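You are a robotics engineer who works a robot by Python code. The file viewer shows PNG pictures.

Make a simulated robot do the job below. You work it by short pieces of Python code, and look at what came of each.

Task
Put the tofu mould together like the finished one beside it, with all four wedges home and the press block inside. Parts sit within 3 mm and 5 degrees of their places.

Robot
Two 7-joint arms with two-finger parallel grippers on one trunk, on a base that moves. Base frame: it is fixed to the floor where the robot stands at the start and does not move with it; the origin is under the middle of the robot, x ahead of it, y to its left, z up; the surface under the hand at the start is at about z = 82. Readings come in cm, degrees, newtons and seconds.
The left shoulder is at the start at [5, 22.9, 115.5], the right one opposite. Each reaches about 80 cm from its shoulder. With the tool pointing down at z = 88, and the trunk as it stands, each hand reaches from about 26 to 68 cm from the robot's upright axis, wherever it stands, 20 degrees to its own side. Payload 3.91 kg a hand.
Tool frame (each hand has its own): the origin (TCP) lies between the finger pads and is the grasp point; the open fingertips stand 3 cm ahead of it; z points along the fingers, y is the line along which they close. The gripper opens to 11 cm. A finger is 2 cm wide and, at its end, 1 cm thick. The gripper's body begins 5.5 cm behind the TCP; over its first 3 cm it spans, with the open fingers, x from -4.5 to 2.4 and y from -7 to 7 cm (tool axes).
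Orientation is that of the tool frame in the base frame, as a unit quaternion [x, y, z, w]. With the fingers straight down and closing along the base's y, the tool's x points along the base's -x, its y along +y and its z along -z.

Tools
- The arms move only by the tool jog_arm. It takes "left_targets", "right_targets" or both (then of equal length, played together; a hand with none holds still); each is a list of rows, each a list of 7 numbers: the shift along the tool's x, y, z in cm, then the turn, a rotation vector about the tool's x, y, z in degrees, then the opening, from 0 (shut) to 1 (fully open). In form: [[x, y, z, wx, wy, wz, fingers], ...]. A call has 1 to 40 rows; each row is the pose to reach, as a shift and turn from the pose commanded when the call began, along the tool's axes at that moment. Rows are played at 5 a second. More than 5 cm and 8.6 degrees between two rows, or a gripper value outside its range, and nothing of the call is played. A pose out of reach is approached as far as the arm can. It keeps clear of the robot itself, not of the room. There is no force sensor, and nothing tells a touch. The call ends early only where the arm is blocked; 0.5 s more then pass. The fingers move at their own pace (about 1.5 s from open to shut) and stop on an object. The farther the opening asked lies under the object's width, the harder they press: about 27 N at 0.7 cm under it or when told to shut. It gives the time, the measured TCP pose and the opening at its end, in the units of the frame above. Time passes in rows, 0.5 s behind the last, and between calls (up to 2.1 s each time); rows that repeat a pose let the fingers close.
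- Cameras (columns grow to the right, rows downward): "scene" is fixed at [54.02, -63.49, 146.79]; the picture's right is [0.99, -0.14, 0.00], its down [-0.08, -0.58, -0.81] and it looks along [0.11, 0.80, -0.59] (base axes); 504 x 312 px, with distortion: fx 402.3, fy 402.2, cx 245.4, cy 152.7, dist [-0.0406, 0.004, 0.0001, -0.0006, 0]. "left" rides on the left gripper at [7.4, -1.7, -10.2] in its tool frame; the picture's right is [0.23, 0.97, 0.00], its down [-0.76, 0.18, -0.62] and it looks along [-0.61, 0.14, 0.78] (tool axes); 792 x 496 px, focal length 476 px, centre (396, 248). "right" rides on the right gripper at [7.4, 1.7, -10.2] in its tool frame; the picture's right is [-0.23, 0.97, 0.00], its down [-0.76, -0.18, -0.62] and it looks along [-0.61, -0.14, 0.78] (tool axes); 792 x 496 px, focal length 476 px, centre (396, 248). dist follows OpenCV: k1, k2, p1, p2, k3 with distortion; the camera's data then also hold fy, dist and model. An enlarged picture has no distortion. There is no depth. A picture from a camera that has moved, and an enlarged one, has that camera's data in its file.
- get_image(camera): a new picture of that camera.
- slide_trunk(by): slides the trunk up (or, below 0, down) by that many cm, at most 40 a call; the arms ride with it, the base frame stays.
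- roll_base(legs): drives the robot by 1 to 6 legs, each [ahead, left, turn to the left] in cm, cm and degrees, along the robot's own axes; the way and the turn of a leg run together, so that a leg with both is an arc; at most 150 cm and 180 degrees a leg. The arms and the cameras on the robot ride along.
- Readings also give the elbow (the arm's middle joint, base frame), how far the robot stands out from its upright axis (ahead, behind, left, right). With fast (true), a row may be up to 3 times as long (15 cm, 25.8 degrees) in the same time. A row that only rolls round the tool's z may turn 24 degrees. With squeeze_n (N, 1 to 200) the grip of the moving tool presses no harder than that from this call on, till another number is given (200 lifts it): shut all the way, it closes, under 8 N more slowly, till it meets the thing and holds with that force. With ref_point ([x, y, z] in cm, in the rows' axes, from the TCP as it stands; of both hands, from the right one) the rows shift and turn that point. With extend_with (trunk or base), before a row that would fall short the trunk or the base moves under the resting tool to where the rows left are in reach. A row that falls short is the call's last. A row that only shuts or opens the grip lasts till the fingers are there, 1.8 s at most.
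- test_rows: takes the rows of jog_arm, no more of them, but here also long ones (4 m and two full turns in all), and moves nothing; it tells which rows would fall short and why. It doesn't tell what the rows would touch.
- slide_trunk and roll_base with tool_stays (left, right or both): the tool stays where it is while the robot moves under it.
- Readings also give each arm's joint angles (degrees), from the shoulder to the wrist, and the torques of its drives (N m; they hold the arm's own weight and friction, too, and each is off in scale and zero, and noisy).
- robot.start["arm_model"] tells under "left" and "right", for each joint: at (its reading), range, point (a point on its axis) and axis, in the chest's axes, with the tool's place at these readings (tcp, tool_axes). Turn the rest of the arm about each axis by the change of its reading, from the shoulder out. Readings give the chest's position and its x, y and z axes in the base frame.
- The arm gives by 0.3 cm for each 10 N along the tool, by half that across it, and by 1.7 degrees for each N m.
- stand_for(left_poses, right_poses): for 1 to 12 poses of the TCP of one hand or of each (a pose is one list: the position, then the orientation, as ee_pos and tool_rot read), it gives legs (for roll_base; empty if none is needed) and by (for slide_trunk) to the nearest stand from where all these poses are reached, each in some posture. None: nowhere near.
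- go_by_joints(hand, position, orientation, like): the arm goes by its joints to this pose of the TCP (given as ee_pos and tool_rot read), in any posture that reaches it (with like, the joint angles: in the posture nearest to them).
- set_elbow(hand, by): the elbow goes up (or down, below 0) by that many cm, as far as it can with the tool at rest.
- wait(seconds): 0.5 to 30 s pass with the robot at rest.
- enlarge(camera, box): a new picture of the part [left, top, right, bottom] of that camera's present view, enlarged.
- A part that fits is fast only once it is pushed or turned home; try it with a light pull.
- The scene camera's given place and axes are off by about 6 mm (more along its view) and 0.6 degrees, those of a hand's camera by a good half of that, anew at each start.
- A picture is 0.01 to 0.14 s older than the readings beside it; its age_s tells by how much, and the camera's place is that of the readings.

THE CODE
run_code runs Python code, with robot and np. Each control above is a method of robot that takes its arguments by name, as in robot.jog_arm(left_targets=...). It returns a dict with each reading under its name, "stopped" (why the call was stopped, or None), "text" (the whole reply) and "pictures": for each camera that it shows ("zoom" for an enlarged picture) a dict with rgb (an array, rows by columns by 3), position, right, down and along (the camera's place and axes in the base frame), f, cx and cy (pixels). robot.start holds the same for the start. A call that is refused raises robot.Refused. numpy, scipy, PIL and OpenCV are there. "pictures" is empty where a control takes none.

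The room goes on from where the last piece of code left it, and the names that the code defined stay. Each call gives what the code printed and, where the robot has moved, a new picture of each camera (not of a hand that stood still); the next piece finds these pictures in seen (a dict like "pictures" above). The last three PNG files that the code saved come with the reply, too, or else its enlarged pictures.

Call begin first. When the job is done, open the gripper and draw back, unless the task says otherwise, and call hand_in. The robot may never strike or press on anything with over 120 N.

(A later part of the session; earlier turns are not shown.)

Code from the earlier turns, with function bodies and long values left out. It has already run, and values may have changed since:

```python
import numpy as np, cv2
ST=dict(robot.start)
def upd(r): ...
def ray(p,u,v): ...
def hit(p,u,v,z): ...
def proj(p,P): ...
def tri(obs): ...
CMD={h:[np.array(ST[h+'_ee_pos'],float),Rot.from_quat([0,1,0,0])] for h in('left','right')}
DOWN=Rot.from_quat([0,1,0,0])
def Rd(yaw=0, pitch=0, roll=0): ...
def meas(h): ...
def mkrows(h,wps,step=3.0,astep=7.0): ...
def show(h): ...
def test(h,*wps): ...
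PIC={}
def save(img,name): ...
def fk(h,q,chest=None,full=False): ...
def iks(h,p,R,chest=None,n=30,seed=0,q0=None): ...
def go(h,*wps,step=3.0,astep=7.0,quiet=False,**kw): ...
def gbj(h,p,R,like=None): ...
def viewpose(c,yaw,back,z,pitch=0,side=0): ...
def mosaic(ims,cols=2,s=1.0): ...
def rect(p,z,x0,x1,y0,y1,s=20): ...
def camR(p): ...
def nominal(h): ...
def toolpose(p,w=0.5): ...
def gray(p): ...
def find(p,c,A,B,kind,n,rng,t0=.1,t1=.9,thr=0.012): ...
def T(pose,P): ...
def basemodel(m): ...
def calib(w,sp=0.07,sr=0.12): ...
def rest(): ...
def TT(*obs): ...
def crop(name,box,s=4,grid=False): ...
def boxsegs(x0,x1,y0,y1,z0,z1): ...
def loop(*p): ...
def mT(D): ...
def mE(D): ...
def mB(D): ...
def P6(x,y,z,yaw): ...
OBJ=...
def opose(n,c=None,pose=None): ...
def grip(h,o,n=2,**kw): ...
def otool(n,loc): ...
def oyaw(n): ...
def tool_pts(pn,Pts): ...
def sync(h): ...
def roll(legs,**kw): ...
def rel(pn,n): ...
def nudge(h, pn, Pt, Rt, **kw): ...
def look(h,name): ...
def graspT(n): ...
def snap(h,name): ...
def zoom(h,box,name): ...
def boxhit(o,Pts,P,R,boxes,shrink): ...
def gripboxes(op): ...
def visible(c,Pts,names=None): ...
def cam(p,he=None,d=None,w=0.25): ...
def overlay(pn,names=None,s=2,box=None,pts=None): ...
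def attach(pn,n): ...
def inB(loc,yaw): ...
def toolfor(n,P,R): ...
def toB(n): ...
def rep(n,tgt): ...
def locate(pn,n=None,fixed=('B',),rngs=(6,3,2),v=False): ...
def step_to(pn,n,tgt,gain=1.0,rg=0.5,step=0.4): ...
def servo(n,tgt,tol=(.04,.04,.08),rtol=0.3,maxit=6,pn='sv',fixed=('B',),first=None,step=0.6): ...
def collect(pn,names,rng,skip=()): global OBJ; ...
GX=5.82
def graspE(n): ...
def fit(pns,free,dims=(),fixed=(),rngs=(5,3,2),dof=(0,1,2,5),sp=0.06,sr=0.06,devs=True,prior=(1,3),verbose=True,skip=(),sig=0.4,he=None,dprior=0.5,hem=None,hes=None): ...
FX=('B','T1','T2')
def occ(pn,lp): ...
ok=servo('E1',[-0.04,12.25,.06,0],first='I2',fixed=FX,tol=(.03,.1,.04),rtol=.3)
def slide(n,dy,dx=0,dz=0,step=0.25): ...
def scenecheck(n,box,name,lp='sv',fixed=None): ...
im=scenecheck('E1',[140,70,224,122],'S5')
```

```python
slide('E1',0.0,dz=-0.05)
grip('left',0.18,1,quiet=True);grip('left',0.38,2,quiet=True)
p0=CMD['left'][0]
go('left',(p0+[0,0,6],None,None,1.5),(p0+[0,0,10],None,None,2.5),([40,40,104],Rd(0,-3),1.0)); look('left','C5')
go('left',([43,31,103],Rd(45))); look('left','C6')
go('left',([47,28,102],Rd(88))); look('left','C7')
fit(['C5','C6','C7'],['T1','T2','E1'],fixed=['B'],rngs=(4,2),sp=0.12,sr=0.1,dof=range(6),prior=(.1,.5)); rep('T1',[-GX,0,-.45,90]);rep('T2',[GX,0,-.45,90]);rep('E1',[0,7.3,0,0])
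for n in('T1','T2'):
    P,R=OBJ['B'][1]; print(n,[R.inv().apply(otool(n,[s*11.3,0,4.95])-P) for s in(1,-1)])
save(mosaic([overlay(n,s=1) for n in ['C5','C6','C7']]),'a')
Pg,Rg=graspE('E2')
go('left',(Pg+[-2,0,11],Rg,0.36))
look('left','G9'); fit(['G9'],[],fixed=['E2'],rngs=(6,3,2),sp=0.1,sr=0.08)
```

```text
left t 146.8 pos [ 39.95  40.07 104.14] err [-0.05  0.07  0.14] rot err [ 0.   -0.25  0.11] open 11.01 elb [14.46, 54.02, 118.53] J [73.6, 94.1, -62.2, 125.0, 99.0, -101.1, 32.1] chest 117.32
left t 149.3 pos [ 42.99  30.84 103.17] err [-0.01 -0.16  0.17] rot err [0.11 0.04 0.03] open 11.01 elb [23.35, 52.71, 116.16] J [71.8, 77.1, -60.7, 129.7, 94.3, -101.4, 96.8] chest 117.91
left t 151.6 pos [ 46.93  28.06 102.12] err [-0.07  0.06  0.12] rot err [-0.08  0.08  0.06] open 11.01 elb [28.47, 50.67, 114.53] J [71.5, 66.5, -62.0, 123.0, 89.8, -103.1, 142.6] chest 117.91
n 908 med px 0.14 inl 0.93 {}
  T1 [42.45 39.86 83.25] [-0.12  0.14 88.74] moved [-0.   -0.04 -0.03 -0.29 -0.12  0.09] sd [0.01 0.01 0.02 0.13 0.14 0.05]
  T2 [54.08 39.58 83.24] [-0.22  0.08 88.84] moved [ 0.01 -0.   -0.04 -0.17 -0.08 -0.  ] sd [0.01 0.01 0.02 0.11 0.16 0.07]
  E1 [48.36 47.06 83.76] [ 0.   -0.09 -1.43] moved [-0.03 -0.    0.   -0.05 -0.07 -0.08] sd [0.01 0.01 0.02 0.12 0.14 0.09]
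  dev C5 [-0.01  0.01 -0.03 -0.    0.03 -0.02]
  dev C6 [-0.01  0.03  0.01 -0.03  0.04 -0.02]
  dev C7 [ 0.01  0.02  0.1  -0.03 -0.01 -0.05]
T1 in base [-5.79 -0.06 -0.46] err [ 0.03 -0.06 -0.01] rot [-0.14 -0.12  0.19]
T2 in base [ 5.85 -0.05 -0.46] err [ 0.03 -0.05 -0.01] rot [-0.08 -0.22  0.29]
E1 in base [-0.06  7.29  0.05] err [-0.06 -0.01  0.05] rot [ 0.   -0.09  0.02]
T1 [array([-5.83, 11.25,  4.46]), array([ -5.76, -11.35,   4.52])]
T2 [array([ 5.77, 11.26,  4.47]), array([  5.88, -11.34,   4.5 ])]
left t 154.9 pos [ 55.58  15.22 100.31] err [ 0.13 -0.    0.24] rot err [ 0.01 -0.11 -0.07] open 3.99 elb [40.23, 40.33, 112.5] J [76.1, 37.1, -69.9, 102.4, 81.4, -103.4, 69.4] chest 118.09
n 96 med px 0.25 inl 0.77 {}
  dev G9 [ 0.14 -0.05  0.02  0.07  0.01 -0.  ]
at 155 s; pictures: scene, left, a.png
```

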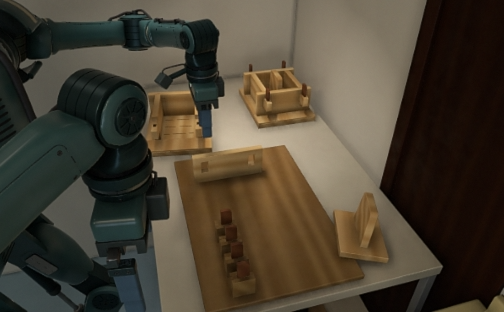

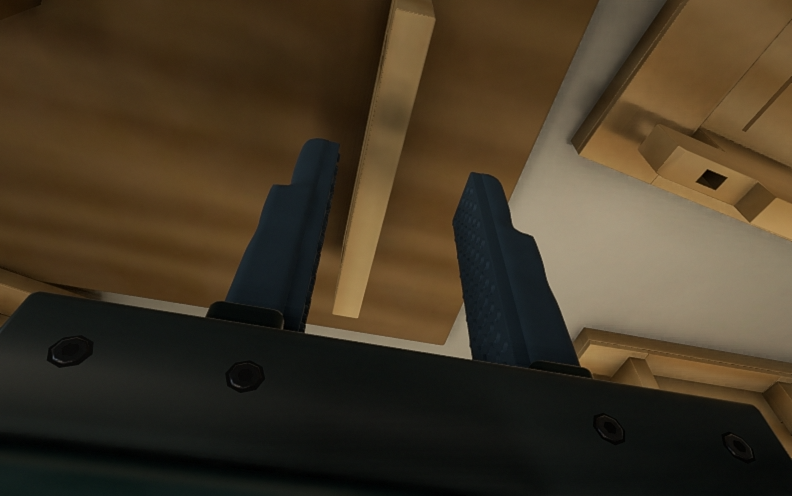

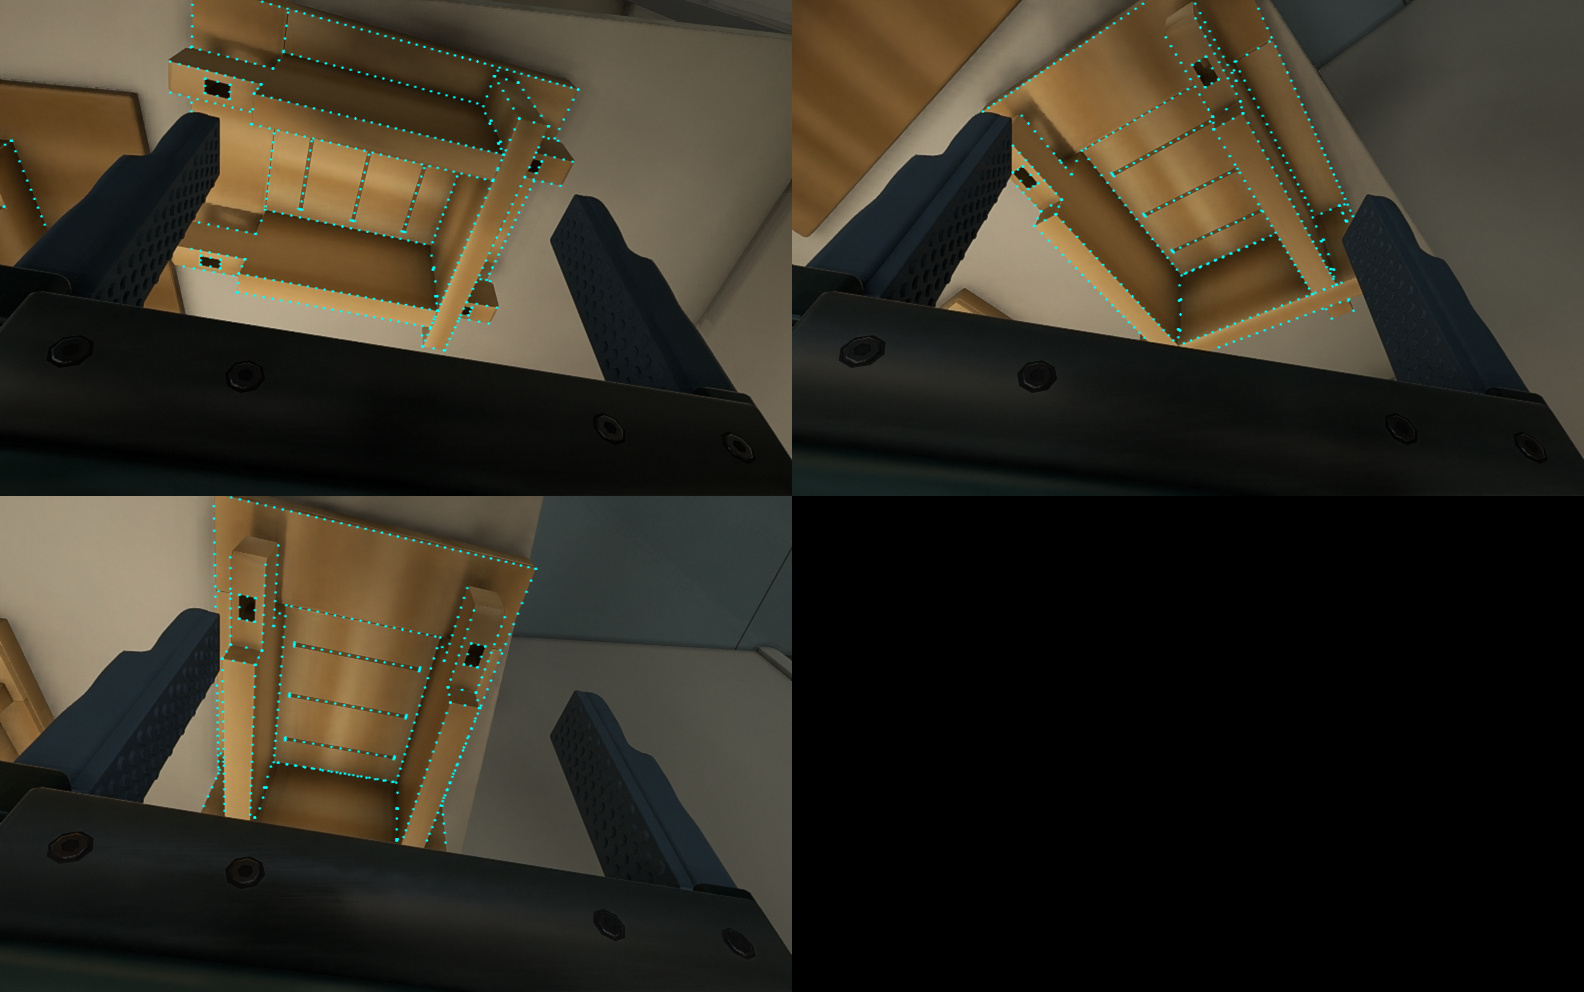

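```python
fit(['G9'],[],fixed=['E2','B','T2'],rngs=(4,2),sp=0.1,sr=0.08)
pc,Rc=nudge('left','G9',Pg+[0,0,0.0],Rg)
go('left',(pc+[0,0,7],Rc,None,2.5),(pc+[0,0,4],Rc,None,2.5),(pc,Rc,None,1.3))
look('left','G10'); fit(['G10'],[],fixed=['E2','B','T2'],rngs=(6,3,2),sp=0.1,sr=0.08)
p,R=rel('G10','E2');print(p,np.degrees((R*DOWN.inv()).as_rotvec()))
if abs(p[1]-0.05)>0.08: go('left',(CMD['left'][0]+CMD['left'][1].apply([0,p[1]-0.05,0]),),quiet=True)
grip('left',0.2,1,quiet=True); grip('left',0.0,3)
look('left','G11')
fit(['G11'],[],fixed=['E2','B','T2'],rngs=(8,4,2),sp=0.1,sr=0.08)
p,R=rel('G11','E2');print(p,np.degrees((R*DOWN.inv()).as_rotvec()))
fit(['G11'],['E2'],rngs=(4,2),devs=False,dof=(0,1,2,3,5),prior=(.05,.25))
HELD={'E2':rel('G11','E2')}; p,R=HELD['E2'];print(p,np.degrees((R*DOWN.inv()).as_rotvec()))
save(overlay('G11',s=2),'a')
```

```text
n 170 med px 0.21 inl 0.84 {}
  dev G9 [ 0.12 -0.07  0.05  0.11 -0.01 -0.01]
left t 157.3 pos [57.38 15.33 88.95] err [-0.    0.04  0.06] rot err [-0.02  0.06 -0.13] open 3.99 elb [39.36, 39.5, 107.87] J [67.5, 35.5, -76.9, 94.6, 72.0, -91.0, 64.2] chest 117.73
n 101 med px 0.13 inl 0.85 {}
  dev G10 [ 0.07 -0.1   0.1   0.01  0.02  0.08]
[-3.07 -0.06  6.02] [ 0.04 -0.13 -0.07]
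left t 159.9 pos [57.37 15.27 88.95] err [-0.03  0.08  0.06] rot err [-0.02  0.06 -0.13] open 1.59 elb [39.74, 39.34, 108.01] J [67.6, 35.4, -76.9, 94.6, 72.0, -91.1, 64.4] chest 117.72
n 76 med px 0.17 inl 0.89 {}
  dev G11 [ 0.03 -0.01 -0.02  0.04  0.02  0.05]
[-3.09  0.05  6.02] [-0.   -0.09 -0.08]
n 70 med px 0.15 inl 0.9 {}
  E2 [60.43 15.61 82.98] [-0.06  0.01  7.54] moved [ 0.   -0.01 -0.01 -0.06  0.   -0.07] sd [0.01 0.01 0.03 0.08 0.11]
[-3.09  0.04  6.03] [ 0.06 -0.08 -0.  ]
at 160 s; pictures: scene, left, a.png
```

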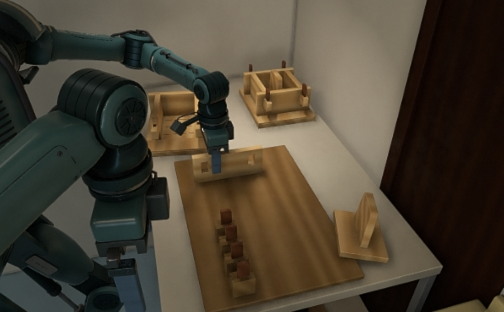

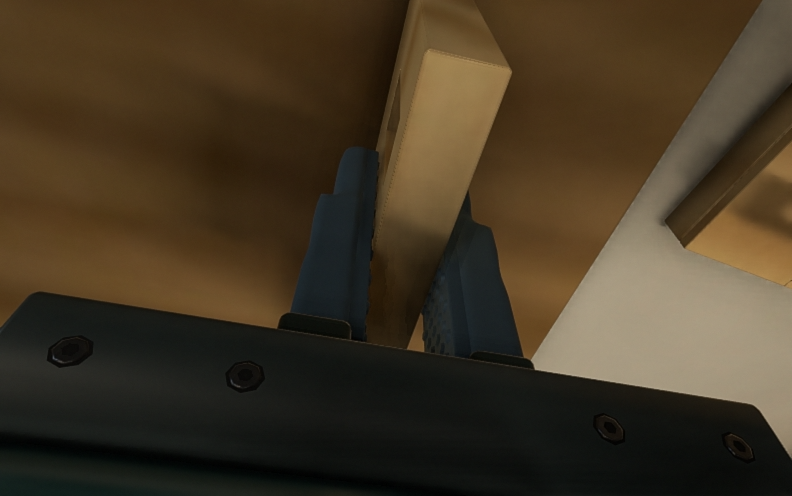

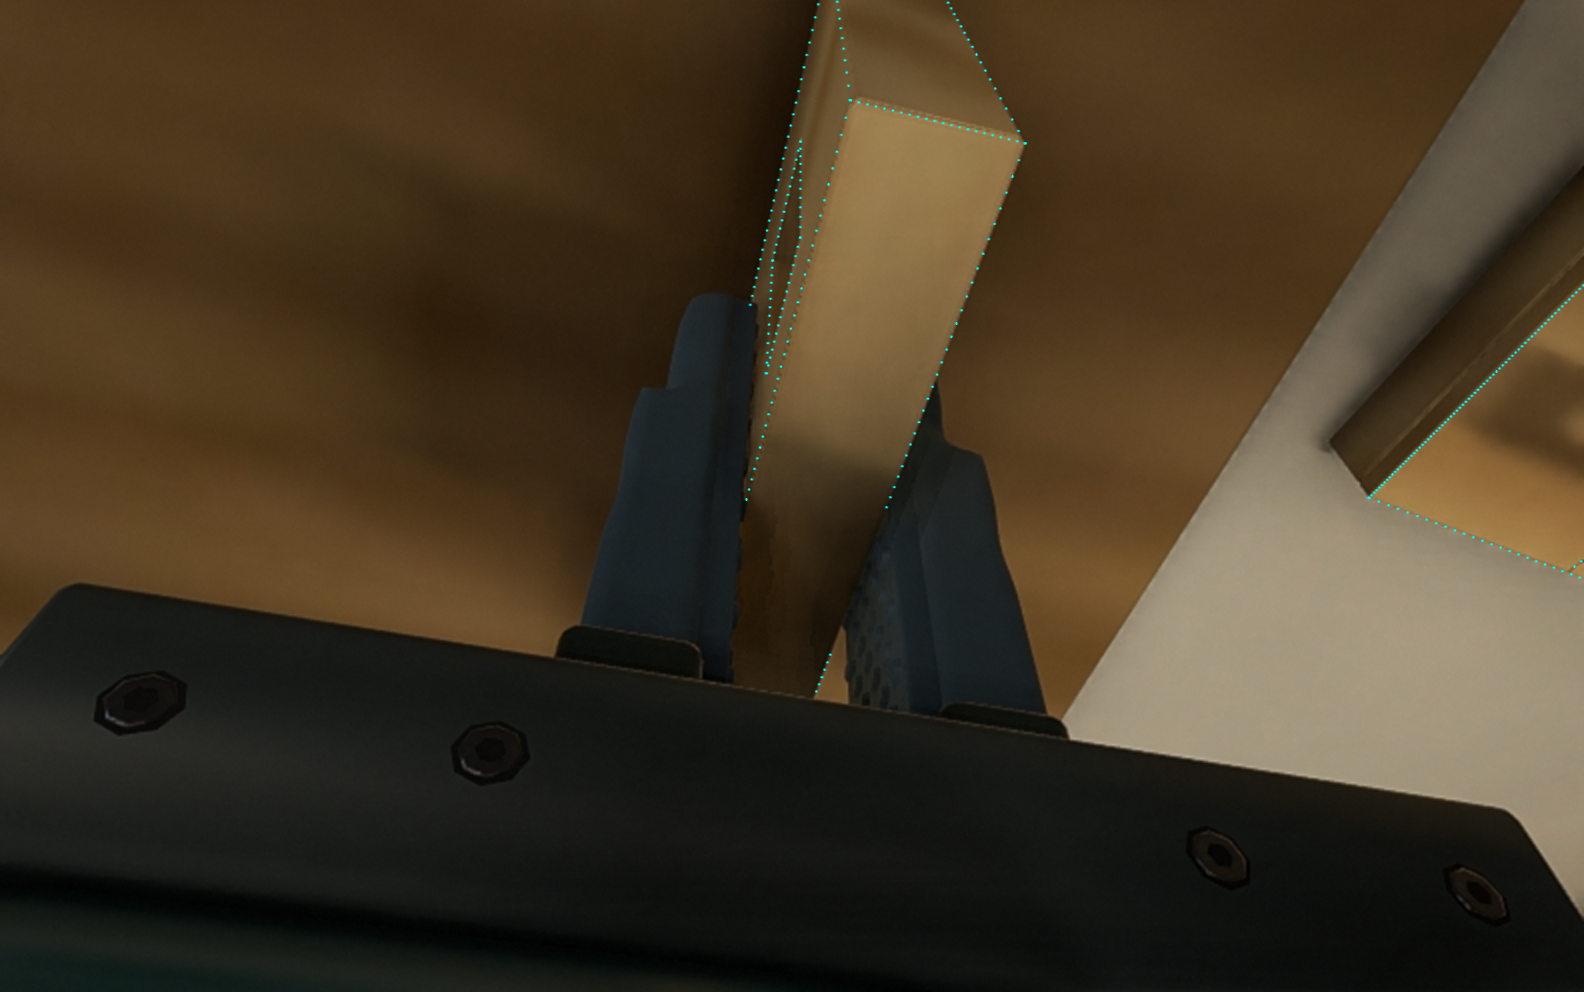

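```python
p0=CMD['left'][0]
go('left',(p0+[0,0,1.4],None,None,0.7),(p0+[0,0,3],None,None,1.5))
Pt,Rt=toolfor('E2',*inB([0.06,-15,2.0],0)); print(Pt)
go('left',(Pt,Rt),step=2,astep=4)
FX=('B','T1','T2','E1')
look('left','sv'); locate('sv','E2',fixed=FX,v=True); rep('E2',[0.06,-15,2,0])
servo('E2',[0.06,-12.7,.5,0],first='sv',fixed=FX,maxit=1,step=0.8)
save(overlay('sv',s=2),'a')
zoom('scene',[135,105,219,157],'S6'); occ('S6','sv'); 
fit(['S6'],['E2'],rngs=(4,2),dof=(0,2,4),sig=0.2); rep('E2',[0.06,-12.7,.5,0]); save(overlay('S6',s=3),'b')
```

```text
left t 161.6 pos [57.41 15.23 92.03] err [0.01 0.04 0.14] rot err [-0.02  0.06 -0.01] open 1.59 elb [39.87, 39.32, 109.29] J [70.0, 35.6, -75.1, 96.0, 74.3, -94.6, 65.1] chest 117.72
[44.84 24.82 91.74]
left t 163.6 pos [44.72 24.82 91.79] err [-0.12  0.    0.05] rot err [-0.29  0.04  0.08] open 1.59 elb [28.61, 50.15, 111.59] J [63.3, 64.5, -74.3, 127.0, 76.0, -89.7, 59.6] chest 117.75
n 152 med px 0.19 inl 0.88 {}
  dev sv [ 0.03 -0.04  0.02  0.05  0.01  0.09]
E2 in base [  0.05 -15.02   2.05] err [-0.01 -0.02  0.05] rot [-0.16  0.12  0.2 ]
E2 in base [  0.07 -12.75   0.53] err [ 0.01 -0.05  0.03] rot [ 0.22  0.1  -0.24]
n 119 med px 0.16 inl 0.76 {}
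  E2 [47.96 27.03 84.25] [ 0.22  0.08 -1.69] moved [-0.03  0.    0.01  0.   -0.02  0.  ] sd [0.01 0.01 0.07]
E2 in base [  0.04 -12.76   0.54] err [-0.02 -0.06  0.04] rot [ 0.22  0.08 -0.24]
at 166 s; pictures: scene, left, a.png, b.png
```

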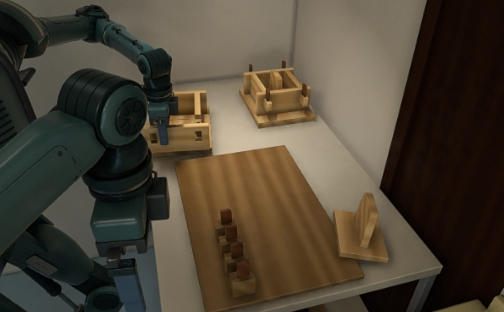

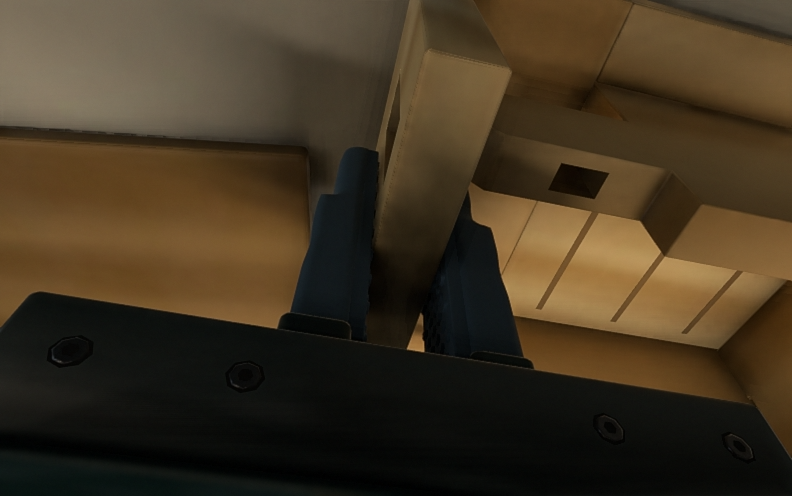

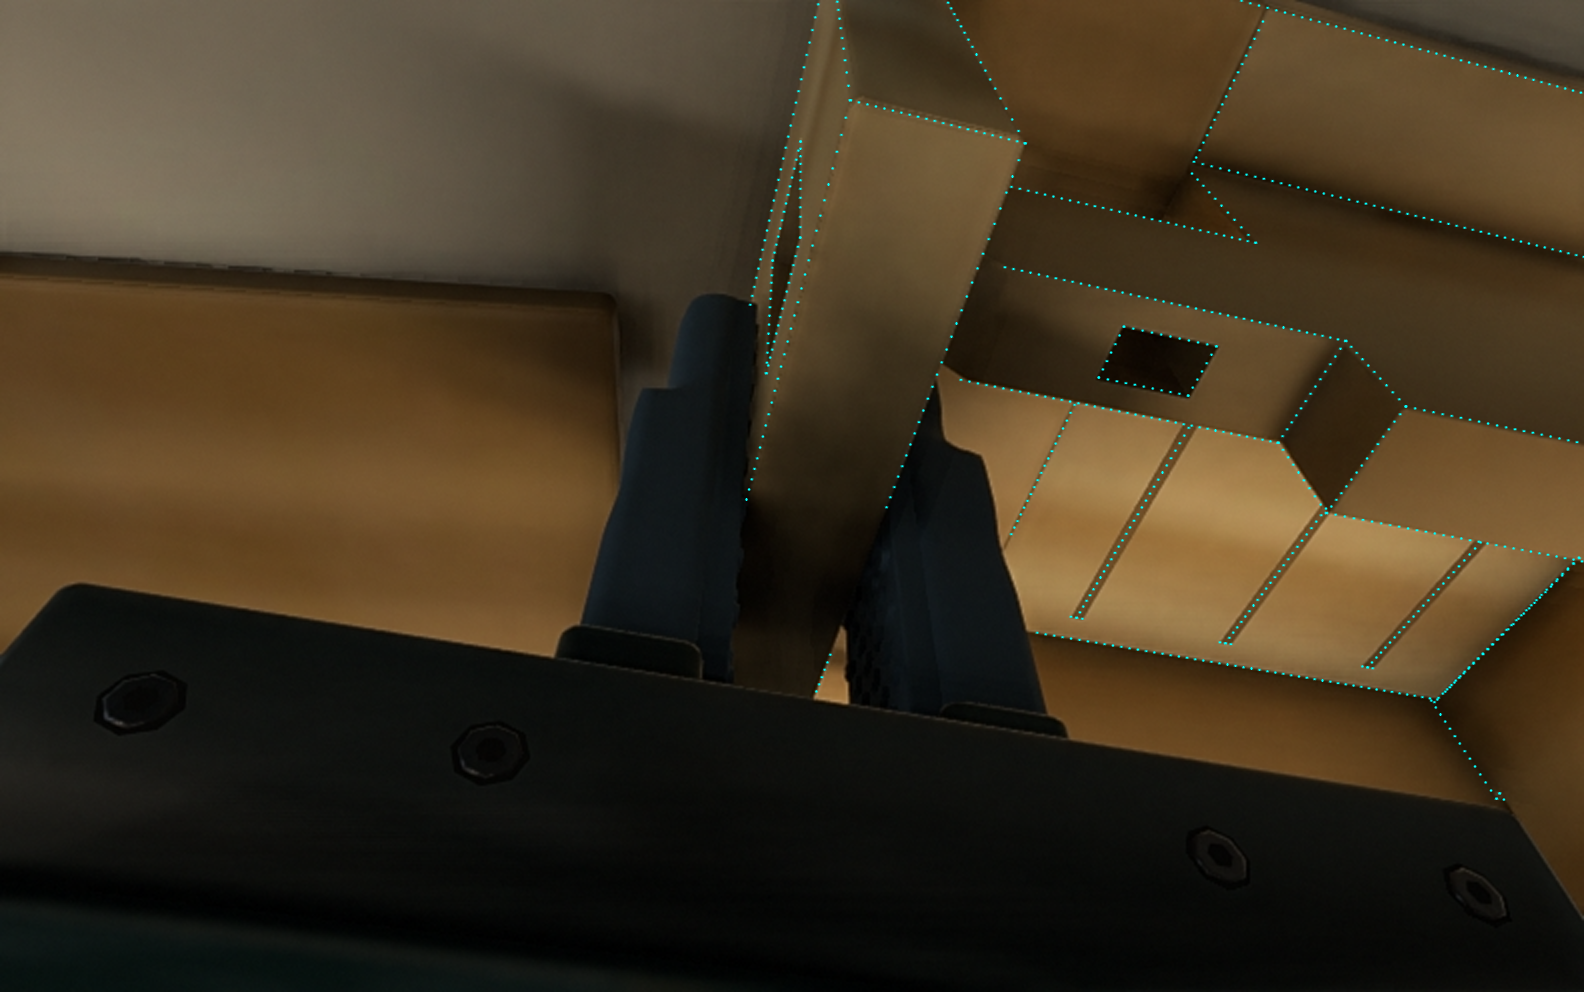

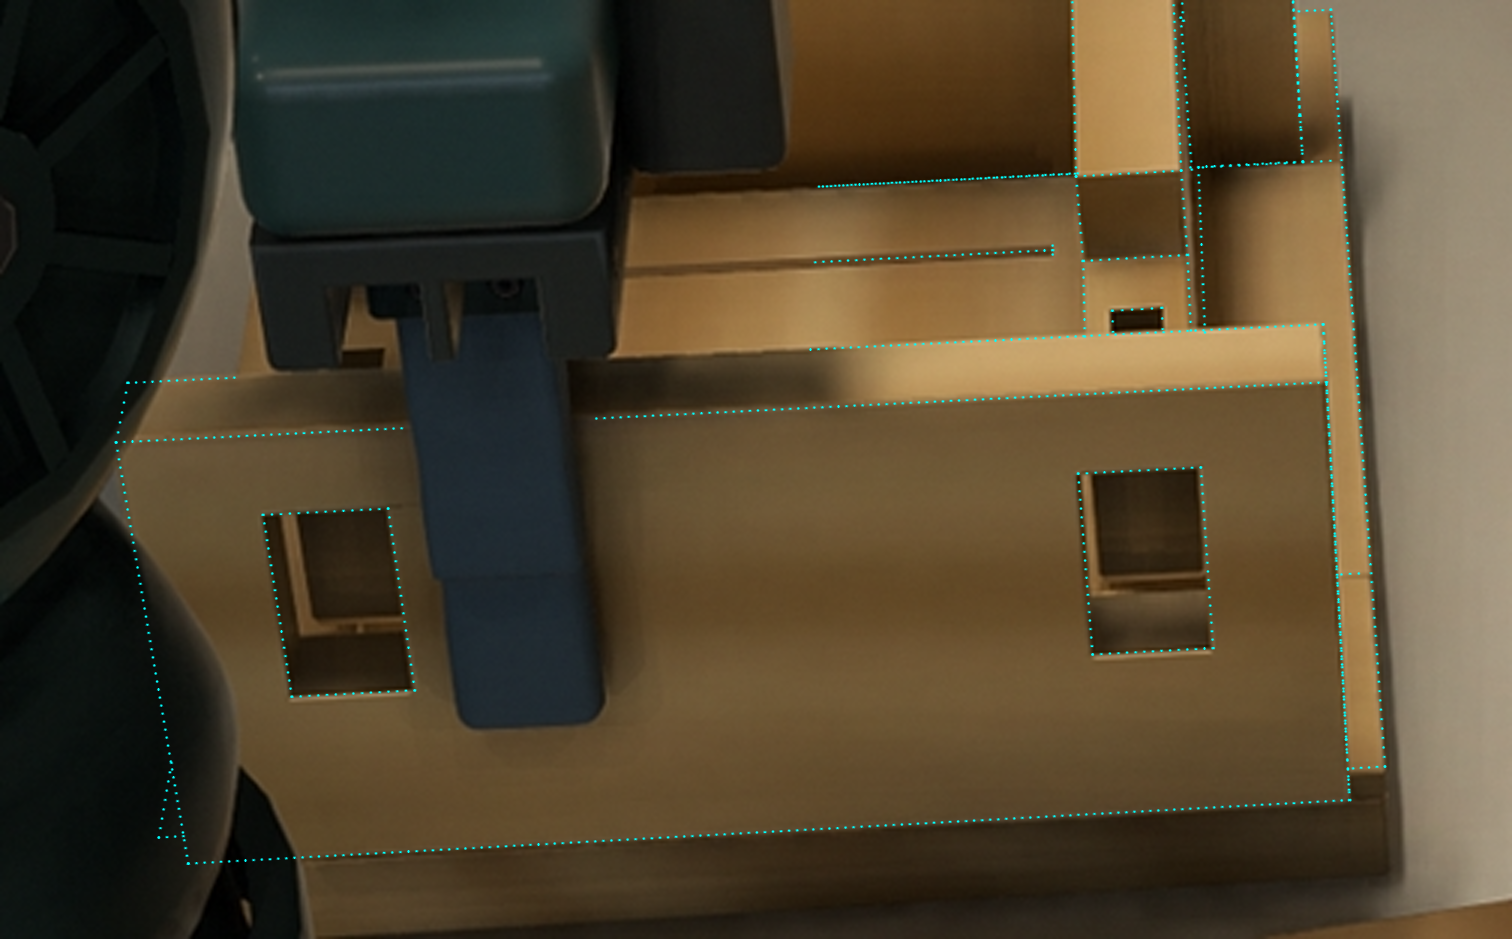

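```python
attach('sv','E2')
servo('E2',[0.07,-12.45,.25,0],first='sv',fixed=FX,maxit=1)
ok=servo('E2',[0.07,-12.3,.08,0],first='sv',fixed=FX,tol=(.03,.08,.04),rtol=.3)
zoom('scene',[135,105,219,157],'S6'); occ('S6','sv'); 
fit(['S6'],['E2'],rngs=(4,2),dof=(0,2,4),sig=0.2); rep('E2',[0.07,-12.3,.08,0]); attach('sv','E2')
c=cam(PIC['S6']); pts=[proj(c,otool(n,[-11.3,y,z]))[0] for n in('T1','T2') for y in(-.8,.8) for z in(3.75,4.5,5.2)]
save(overlay('S6',s=4,box=[60,130,440,260],pts=pts),'b'); print(ok)
```

```text
E2 in base [  0.1  -12.42   0.26] err [0.03 0.03 0.01] rot [ 0.24  0.11 -0.23]
E2 in base [  0.12 -12.31   0.14] err [ 0.05 -0.01  0.06] rot [-0.3  -0.24  0.27]
E2 in base [ -0.01 -12.27   0.05] err [-0.08  0.03 -0.03] rot [-0.02  0.05  0.26]
E2 in base [  0.08 -12.27   0.07] err [ 0.01  0.03 -0.01] rot [-0.03  0.05  0.24]
n 118 med px 0.18 inl 0.84 {}
  E2 [47.99 27.51 83.78] [-0.02 -0.03 -1.21] moved [-0.02  0.    0.01  0.   -0.08  0.  ] sd [0.01 0.01 0.07]
E2 in base [  0.07 -12.27   0.07] err [-0.    0.03 -0.01] rot [-0.02 -0.03  0.24]
True
at 170 s; pictures: scene, left, b.png
```

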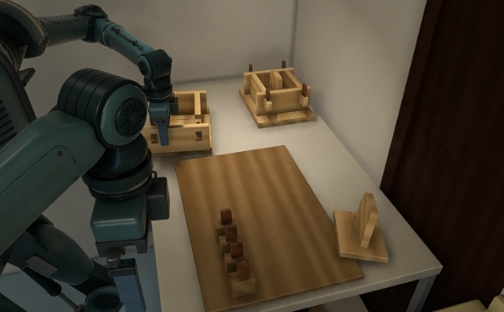

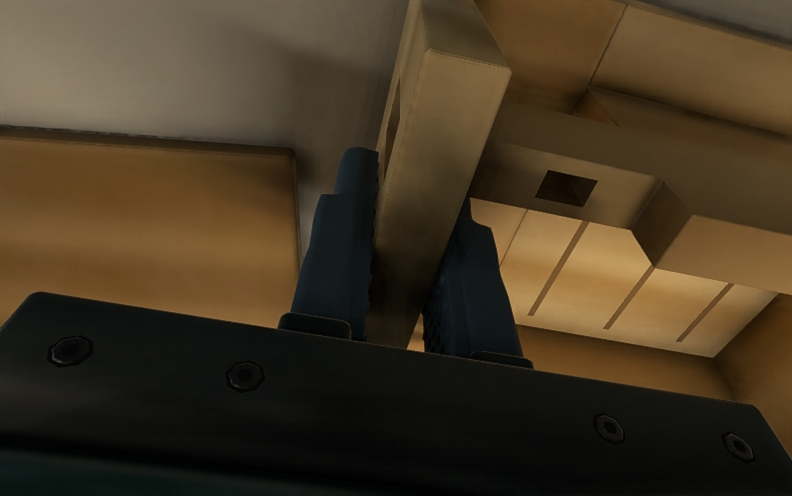

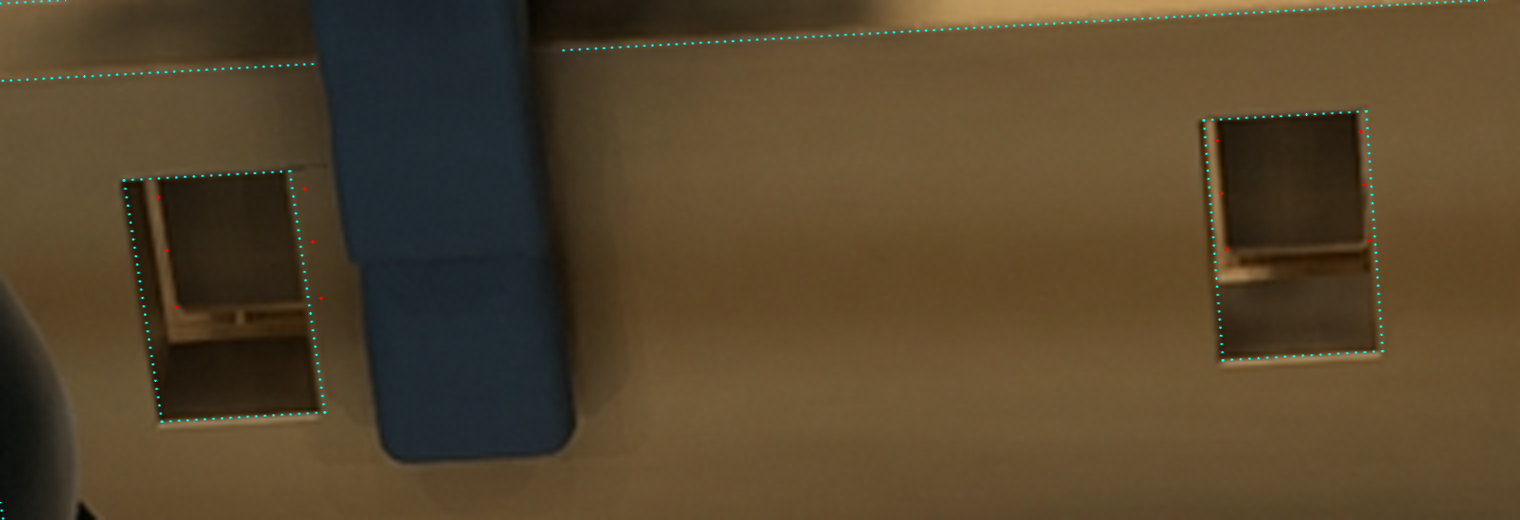

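```python
slide('E2',0.6); look('left','sv'); locate('sv','E2',fixed=FX); rep('E2',[0.07,-11.67,.06,0]); print(ST['left_joint torques'],PIC['sv']['d'])
im=scenecheck('E2',[135,85,235,147],'S7',fixed=('B','T2','E1'))
if abs(toB('E2')[0][1]+11.67)<0.15:
  for y in (-10.4,-9.0,-7.7):
    step_to('sv','E2',[0.05,y,.05,0],step=0.35,rg=0.3)
    look('left','sv'); locate('sv','E2',fixed=FX); rep('E2',[0.05,y,.05,0]); print(ST['left_joint torques'],PIC['sv']['d'])
    im=scenecheck('E2',[135,85,235,147],'S7',fixed=('B','T2','E1'))
    if abs(toB('E2')[0][1]-y)>0.2 or abs(PIC['sv']['d'][1])>0.25: break
save(im,'a')
```

```text
E2 in base [  0.1  -11.68   0.01] err [ 0.03 -0.01 -0.05] rot [-0.07  0.01  0.19]
[9.94, 3.87, 5.69, 1.86, -0.08, -0.04, 0.0] [-0.01  0.03 -0.01 -0.06  0.05  0.19]
scene: moved {'B': [0.0, 0.07, 0.0], 'T2': [-0.01, 0.0, 0.0], 'E1': [0.0, 0.04, 0.0]}
E2 in base [  0.   -10.47   0.01] err [-0.05 -0.07 -0.04] rot [-0.02 -0.01 -0.21]
[9.65, 3.38, 5.75, 2.08, -0.03, -0.06, 0.01] [ 0.   -0.01 -0.06 -0.06 -0.    0.06]
scene: moved {'B': [0.0, 0.07, 0.0], 'T2': [-0.02, 0.01, 0.0], 'E1': [0.0, 0.04, 0.0]}
E2 in base [ 0.08 -8.86  0.02] err [ 0.03  0.14 -0.03] rot [ 0.01 -0.03 -0.19]
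[9.21, 4.33, 6.0, 1.95, -0.03, 0.04, -0.02] [ 0.04  0.    0.   -0.04 -0.04  0.01]
scene: moved {'B': [0.0, 0.1, 0.0], 'T2': [-0.03, -0.01, 0.0], 'E1': [0.0, 0.05, 0.0]}
E2 in base [ 0.03 -7.75  0.11] err [-0.02 -0.05  0.06] rot [-0.11  0.06  0.13]
[9.73, 3.83, 6.19, 2.18, 0.0, 0.02, -0.02] [ 0.08  0.1   0.01 -0.15  0.1   0.36]
scene: moved {'B': [-0.01, -0.29, 0.0], 'T2': [-0.06, 0.02, 0.0], 'E1': [0.01, 0.05, 0.0]}
at 177 s; pictures: scene, left, a.png
```

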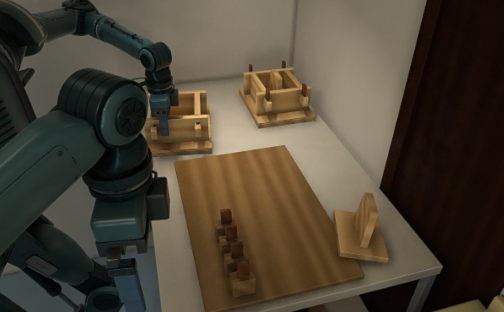

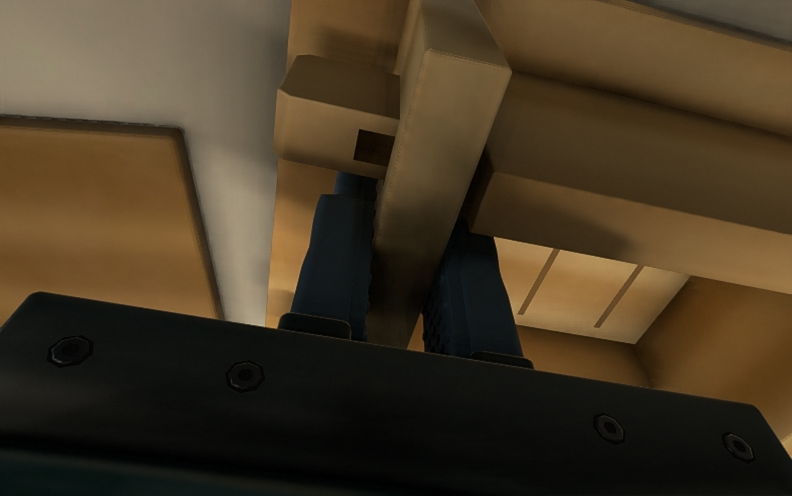

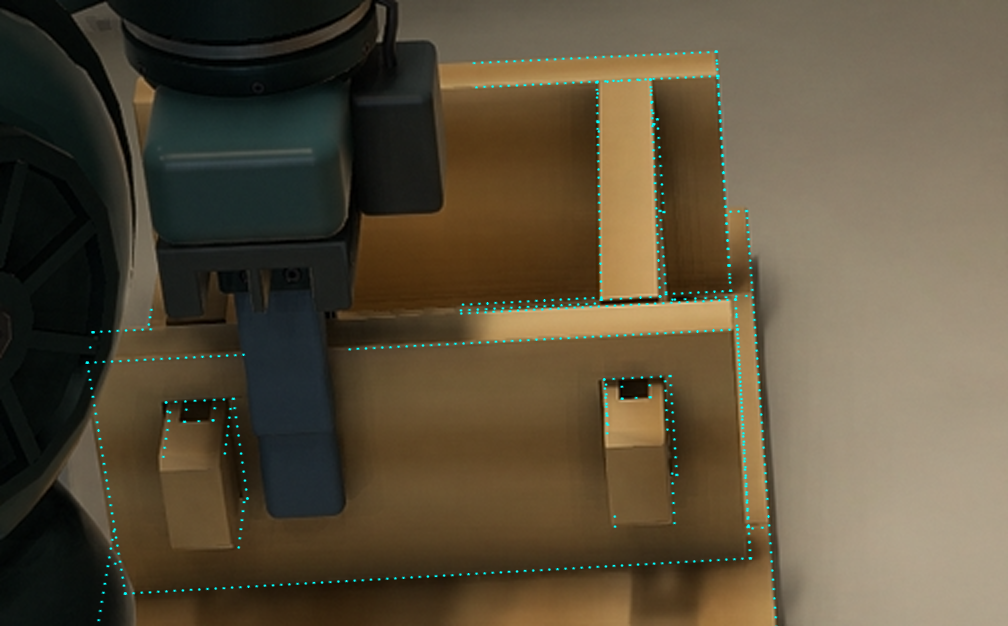

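```python
slide('E2',0.42,dx=0.04,dz=-0.03,step=0.15)
look('left','sv'); locate('sv','E2',fixed=FX,v=True); rep('E2',[0.03,-7.33,.0,0]); print(ST['left_joint torques'])
zoom('scene',[135,85,235,147],'S7'); occ('S7','sv')
fit(['S7'],['E2'],rngs=(4,2),dof=(0,1,5),sig=0.2); rep('E2',[0.03,-7.33,.0,0])
save(overlay('S7',s=3),'a')
```

```text
n 144 med px 0.25 inl 0.91 {}
  dev sv [ 0.07  0.04  0.01  0.11 -0.14 -0.07]
E2 in base [ 0.07 -7.37  0.08] err [ 0.04 -0.04  0.08] rot [ 0.06 -0.07 -0.27]
[9.21, 4.1, 6.25, 1.64, -0.12, -0.01, 0.01]
n 103 med px 0.16 inl 0.79 {}
  E2 [48.11 32.52 83.79] [ 0.06 -0.07 -1.72] moved [-0.02  0.12  0.    0.    0.   -0.01] sd [0.01 0.01 0.15]
E2 in base [ 0.05 -7.26  0.08] err [0.02 0.07 0.08] rot [ 0.06 -0.07 -0.27]
at 178 s; pictures: scene, left, a.png
```

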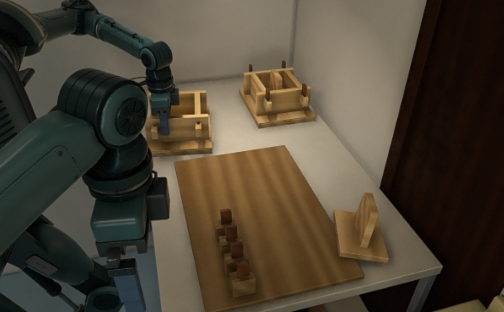

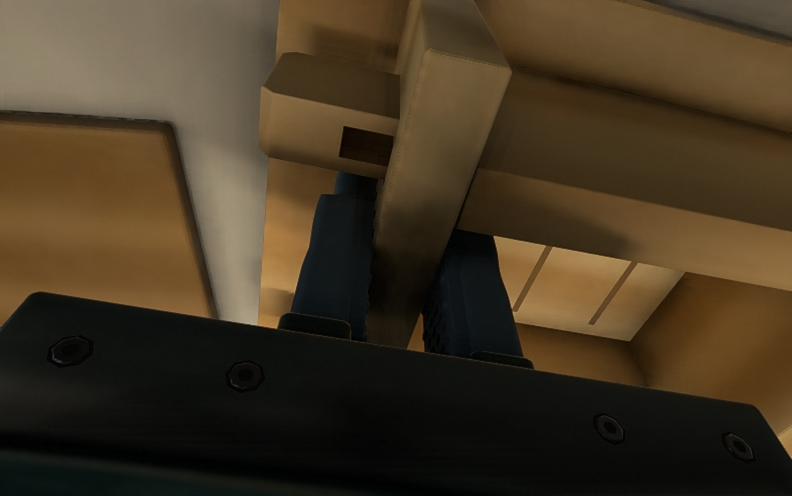

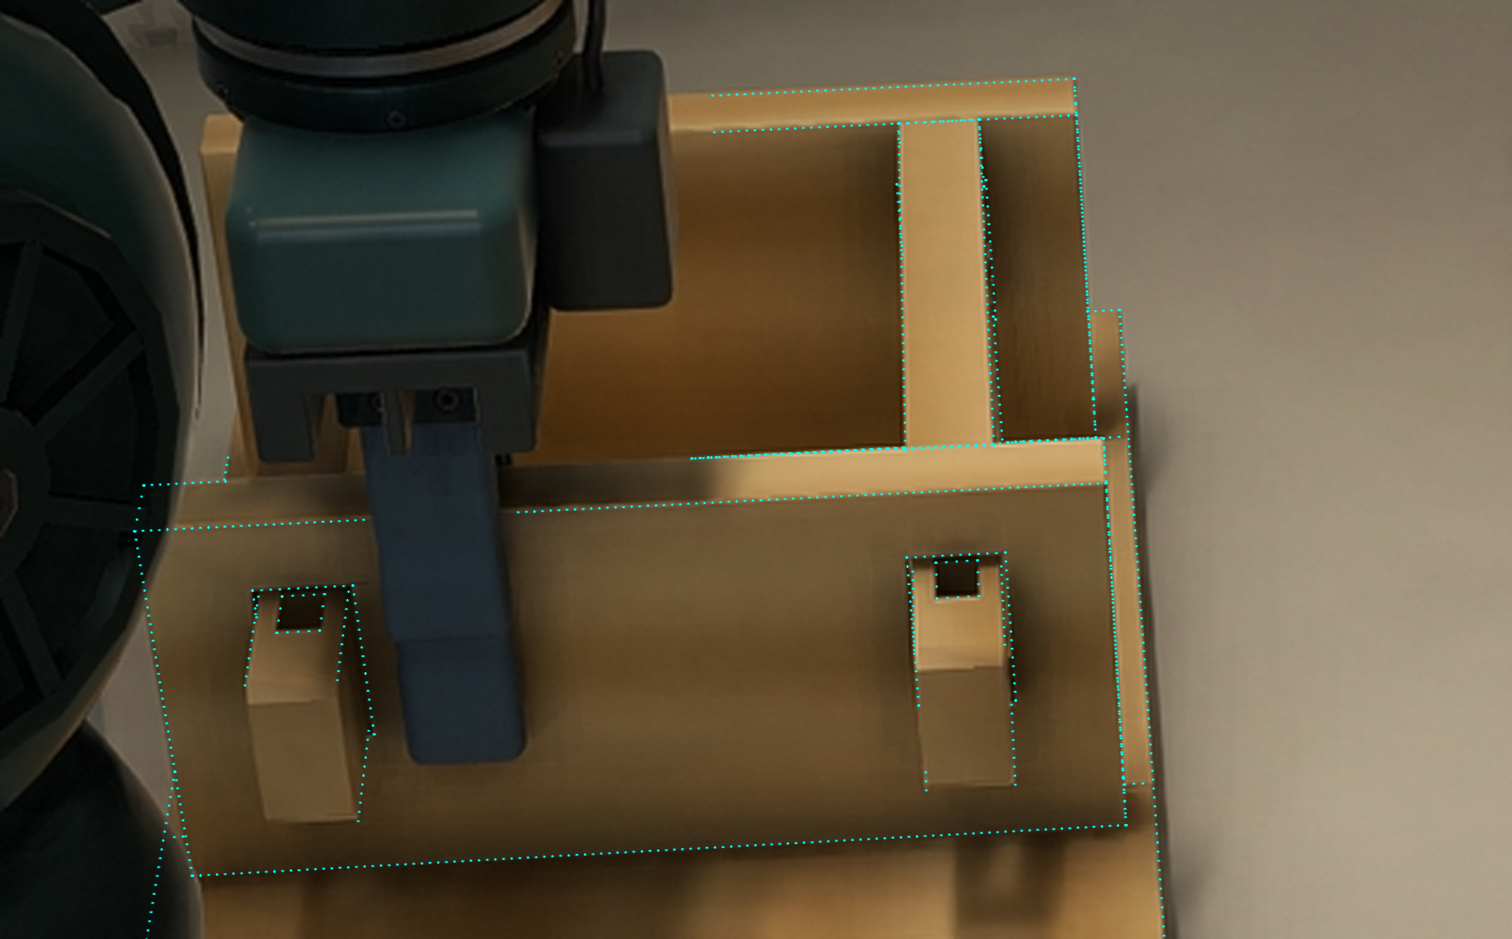

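```python
slide('E2',0.06,dz=-0.04)
look('left','sv'); locate('sv','E2',fixed=FX); rep('E2',[0.03,-7.33,.0,0]); print(ST['left_joint torques'])
grip('left',0.18,1,quiet=True);grip('left',0.38,2,quiet=True)
p0=CMD['left'][0]
go('left',(p0+[0,0,6],None,None,1.5),(p0+[0,0,10],None,None,2.5),([41,39,104],Rd(0,-6),1.0)); look('left','C8')
go('left',([48,27,101],Rd(88))); look('left','C9')
go('left',([48,40,104],Rd(0)));go('left',([48,53,101],Rd(-91))); look('left','C10')
fit(['C8','C9','C10'],['T1','T2','E1','E2'],fixed=['B'],rngs=(4,2),sp=0.12,sr=0.1,dof=range(6),prior=(.1,.5)); rep('T1',[-GX,0,-.45,90]);rep('T2',[GX,0,-.45,90]);rep('E1',[0,7.3,0,0]);rep('E2',[0,-7.3,0,0])
save(mosaic([PIC[n]['rgb'] for n in ['C8','C9','C10']]),'a')
```

```text
E2 in base [ 0.1  -7.31  0.06] err [0.07 0.02 0.06] rot [-0.06 -0.06 -0.26]
[9.16, 5.26, 6.02, 1.5, -0.14, -0.18, -0.03]
left t 183.2 pos [ 40.91  39.15 104.07] err [-0.09  0.15  0.07] rot err [ 0.11 -0.04 -0.12] open 11.0 elb [17.13, 53.72, 117.83] J [71.2, 89.2, -60.3, 122.7, 99.0, -104.2, 34.3] chest 117.75
left t 186.8 pos [ 47.96  27.04 100.93] err [-0.04  0.04 -0.07] rot err [-0.08  0.08  0.06] open 11.0 elb [29.79, 49.9, 114.57] J [74.4, 64.4, -67.7, 121.2, 88.5, -100.4, 143.3] chest 117.86
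left t 190.3 pos [ 48.05  39.87 104.12] err [ 0.05 -0.13  0.12] rot err [ 0.11 -0.11  0.  ] open 11.0 elb [21.62, 53.26, 116.8] J [73.1, 80.3, -61.4, 111.5, 91.6, -102.0, 30.5] chest 117.86
left t 193.4 pos [ 47.92  52.97 101.16] err [-0.08 -0.03  0.16] rot err [-0.16  0.16  0.03] open 11.0 elb [18.11, 53.86, 117.27] J [66.0, 87.4, -60.9, 93.2, 89.3, -95.4, -85.5] chest 117.86
n 924 med px 0.16 inl 0.9 {}
  T1 [42.46 39.97 83.23] [-0.22 -0.05 88.73] moved [ 0.    0.09 -0.02  0.18 -0.11 -0.01] sd [0.01 0.02 0.02 0.13 0.14 0.05]
  T2 [54.07 39.61 83.23] [-0.1  -0.03 88.85] moved [-0.    0.02 -0.02  0.11  0.12  0.01] sd [0.01 0.02 0.02 0.13 0.16 0.07]
  E1 [48.34 47.1  83.76] [-0.16 -0.05 -1.75] moved [-0.02  0.05  0.   -0.16  0.04 -0.32] sd [0.01 0.01 0.02 0.12 0.11 0.07]
  E2 [48.1  32.47 83.75] [ 0.09 -0.04 -1.82] moved [-0.05 -0.01 -0.02  0.15  0.02 -0.11] sd [0.01 0.01 0.02 0.1  0.12 0.07]
  dev C8 [ 0.04  0.13  0.08  0.04  0.02 -0.07]
  dev C9 [-0.04 -0.03 -0.04  0.05 -0.03  0.02]
  dev C10 [ 0.03  0.08  0.05 -0.04 -0.05  0.03]
T1 in base [-5.78  0.04 -0.48] err [ 0.04  0.04 -0.03] rot [ 0.05 -0.22  0.18]
T2 in base [ 5.83 -0.02 -0.48] err [ 0.01 -0.02 -0.03] rot [ 0.03 -0.1   0.3 ]
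E1 in base [-0.08  7.33  0.05] err [-0.08  0.03  0.05] rot [-0.16 -0.05 -0.3 ]
E2 in base [ 0.05 -7.31  0.04] err [ 0.05 -0.01  0.04] rot [ 0.09 -0.04 -0.37]
at 194 s; pictures: scene, left, a.png
```

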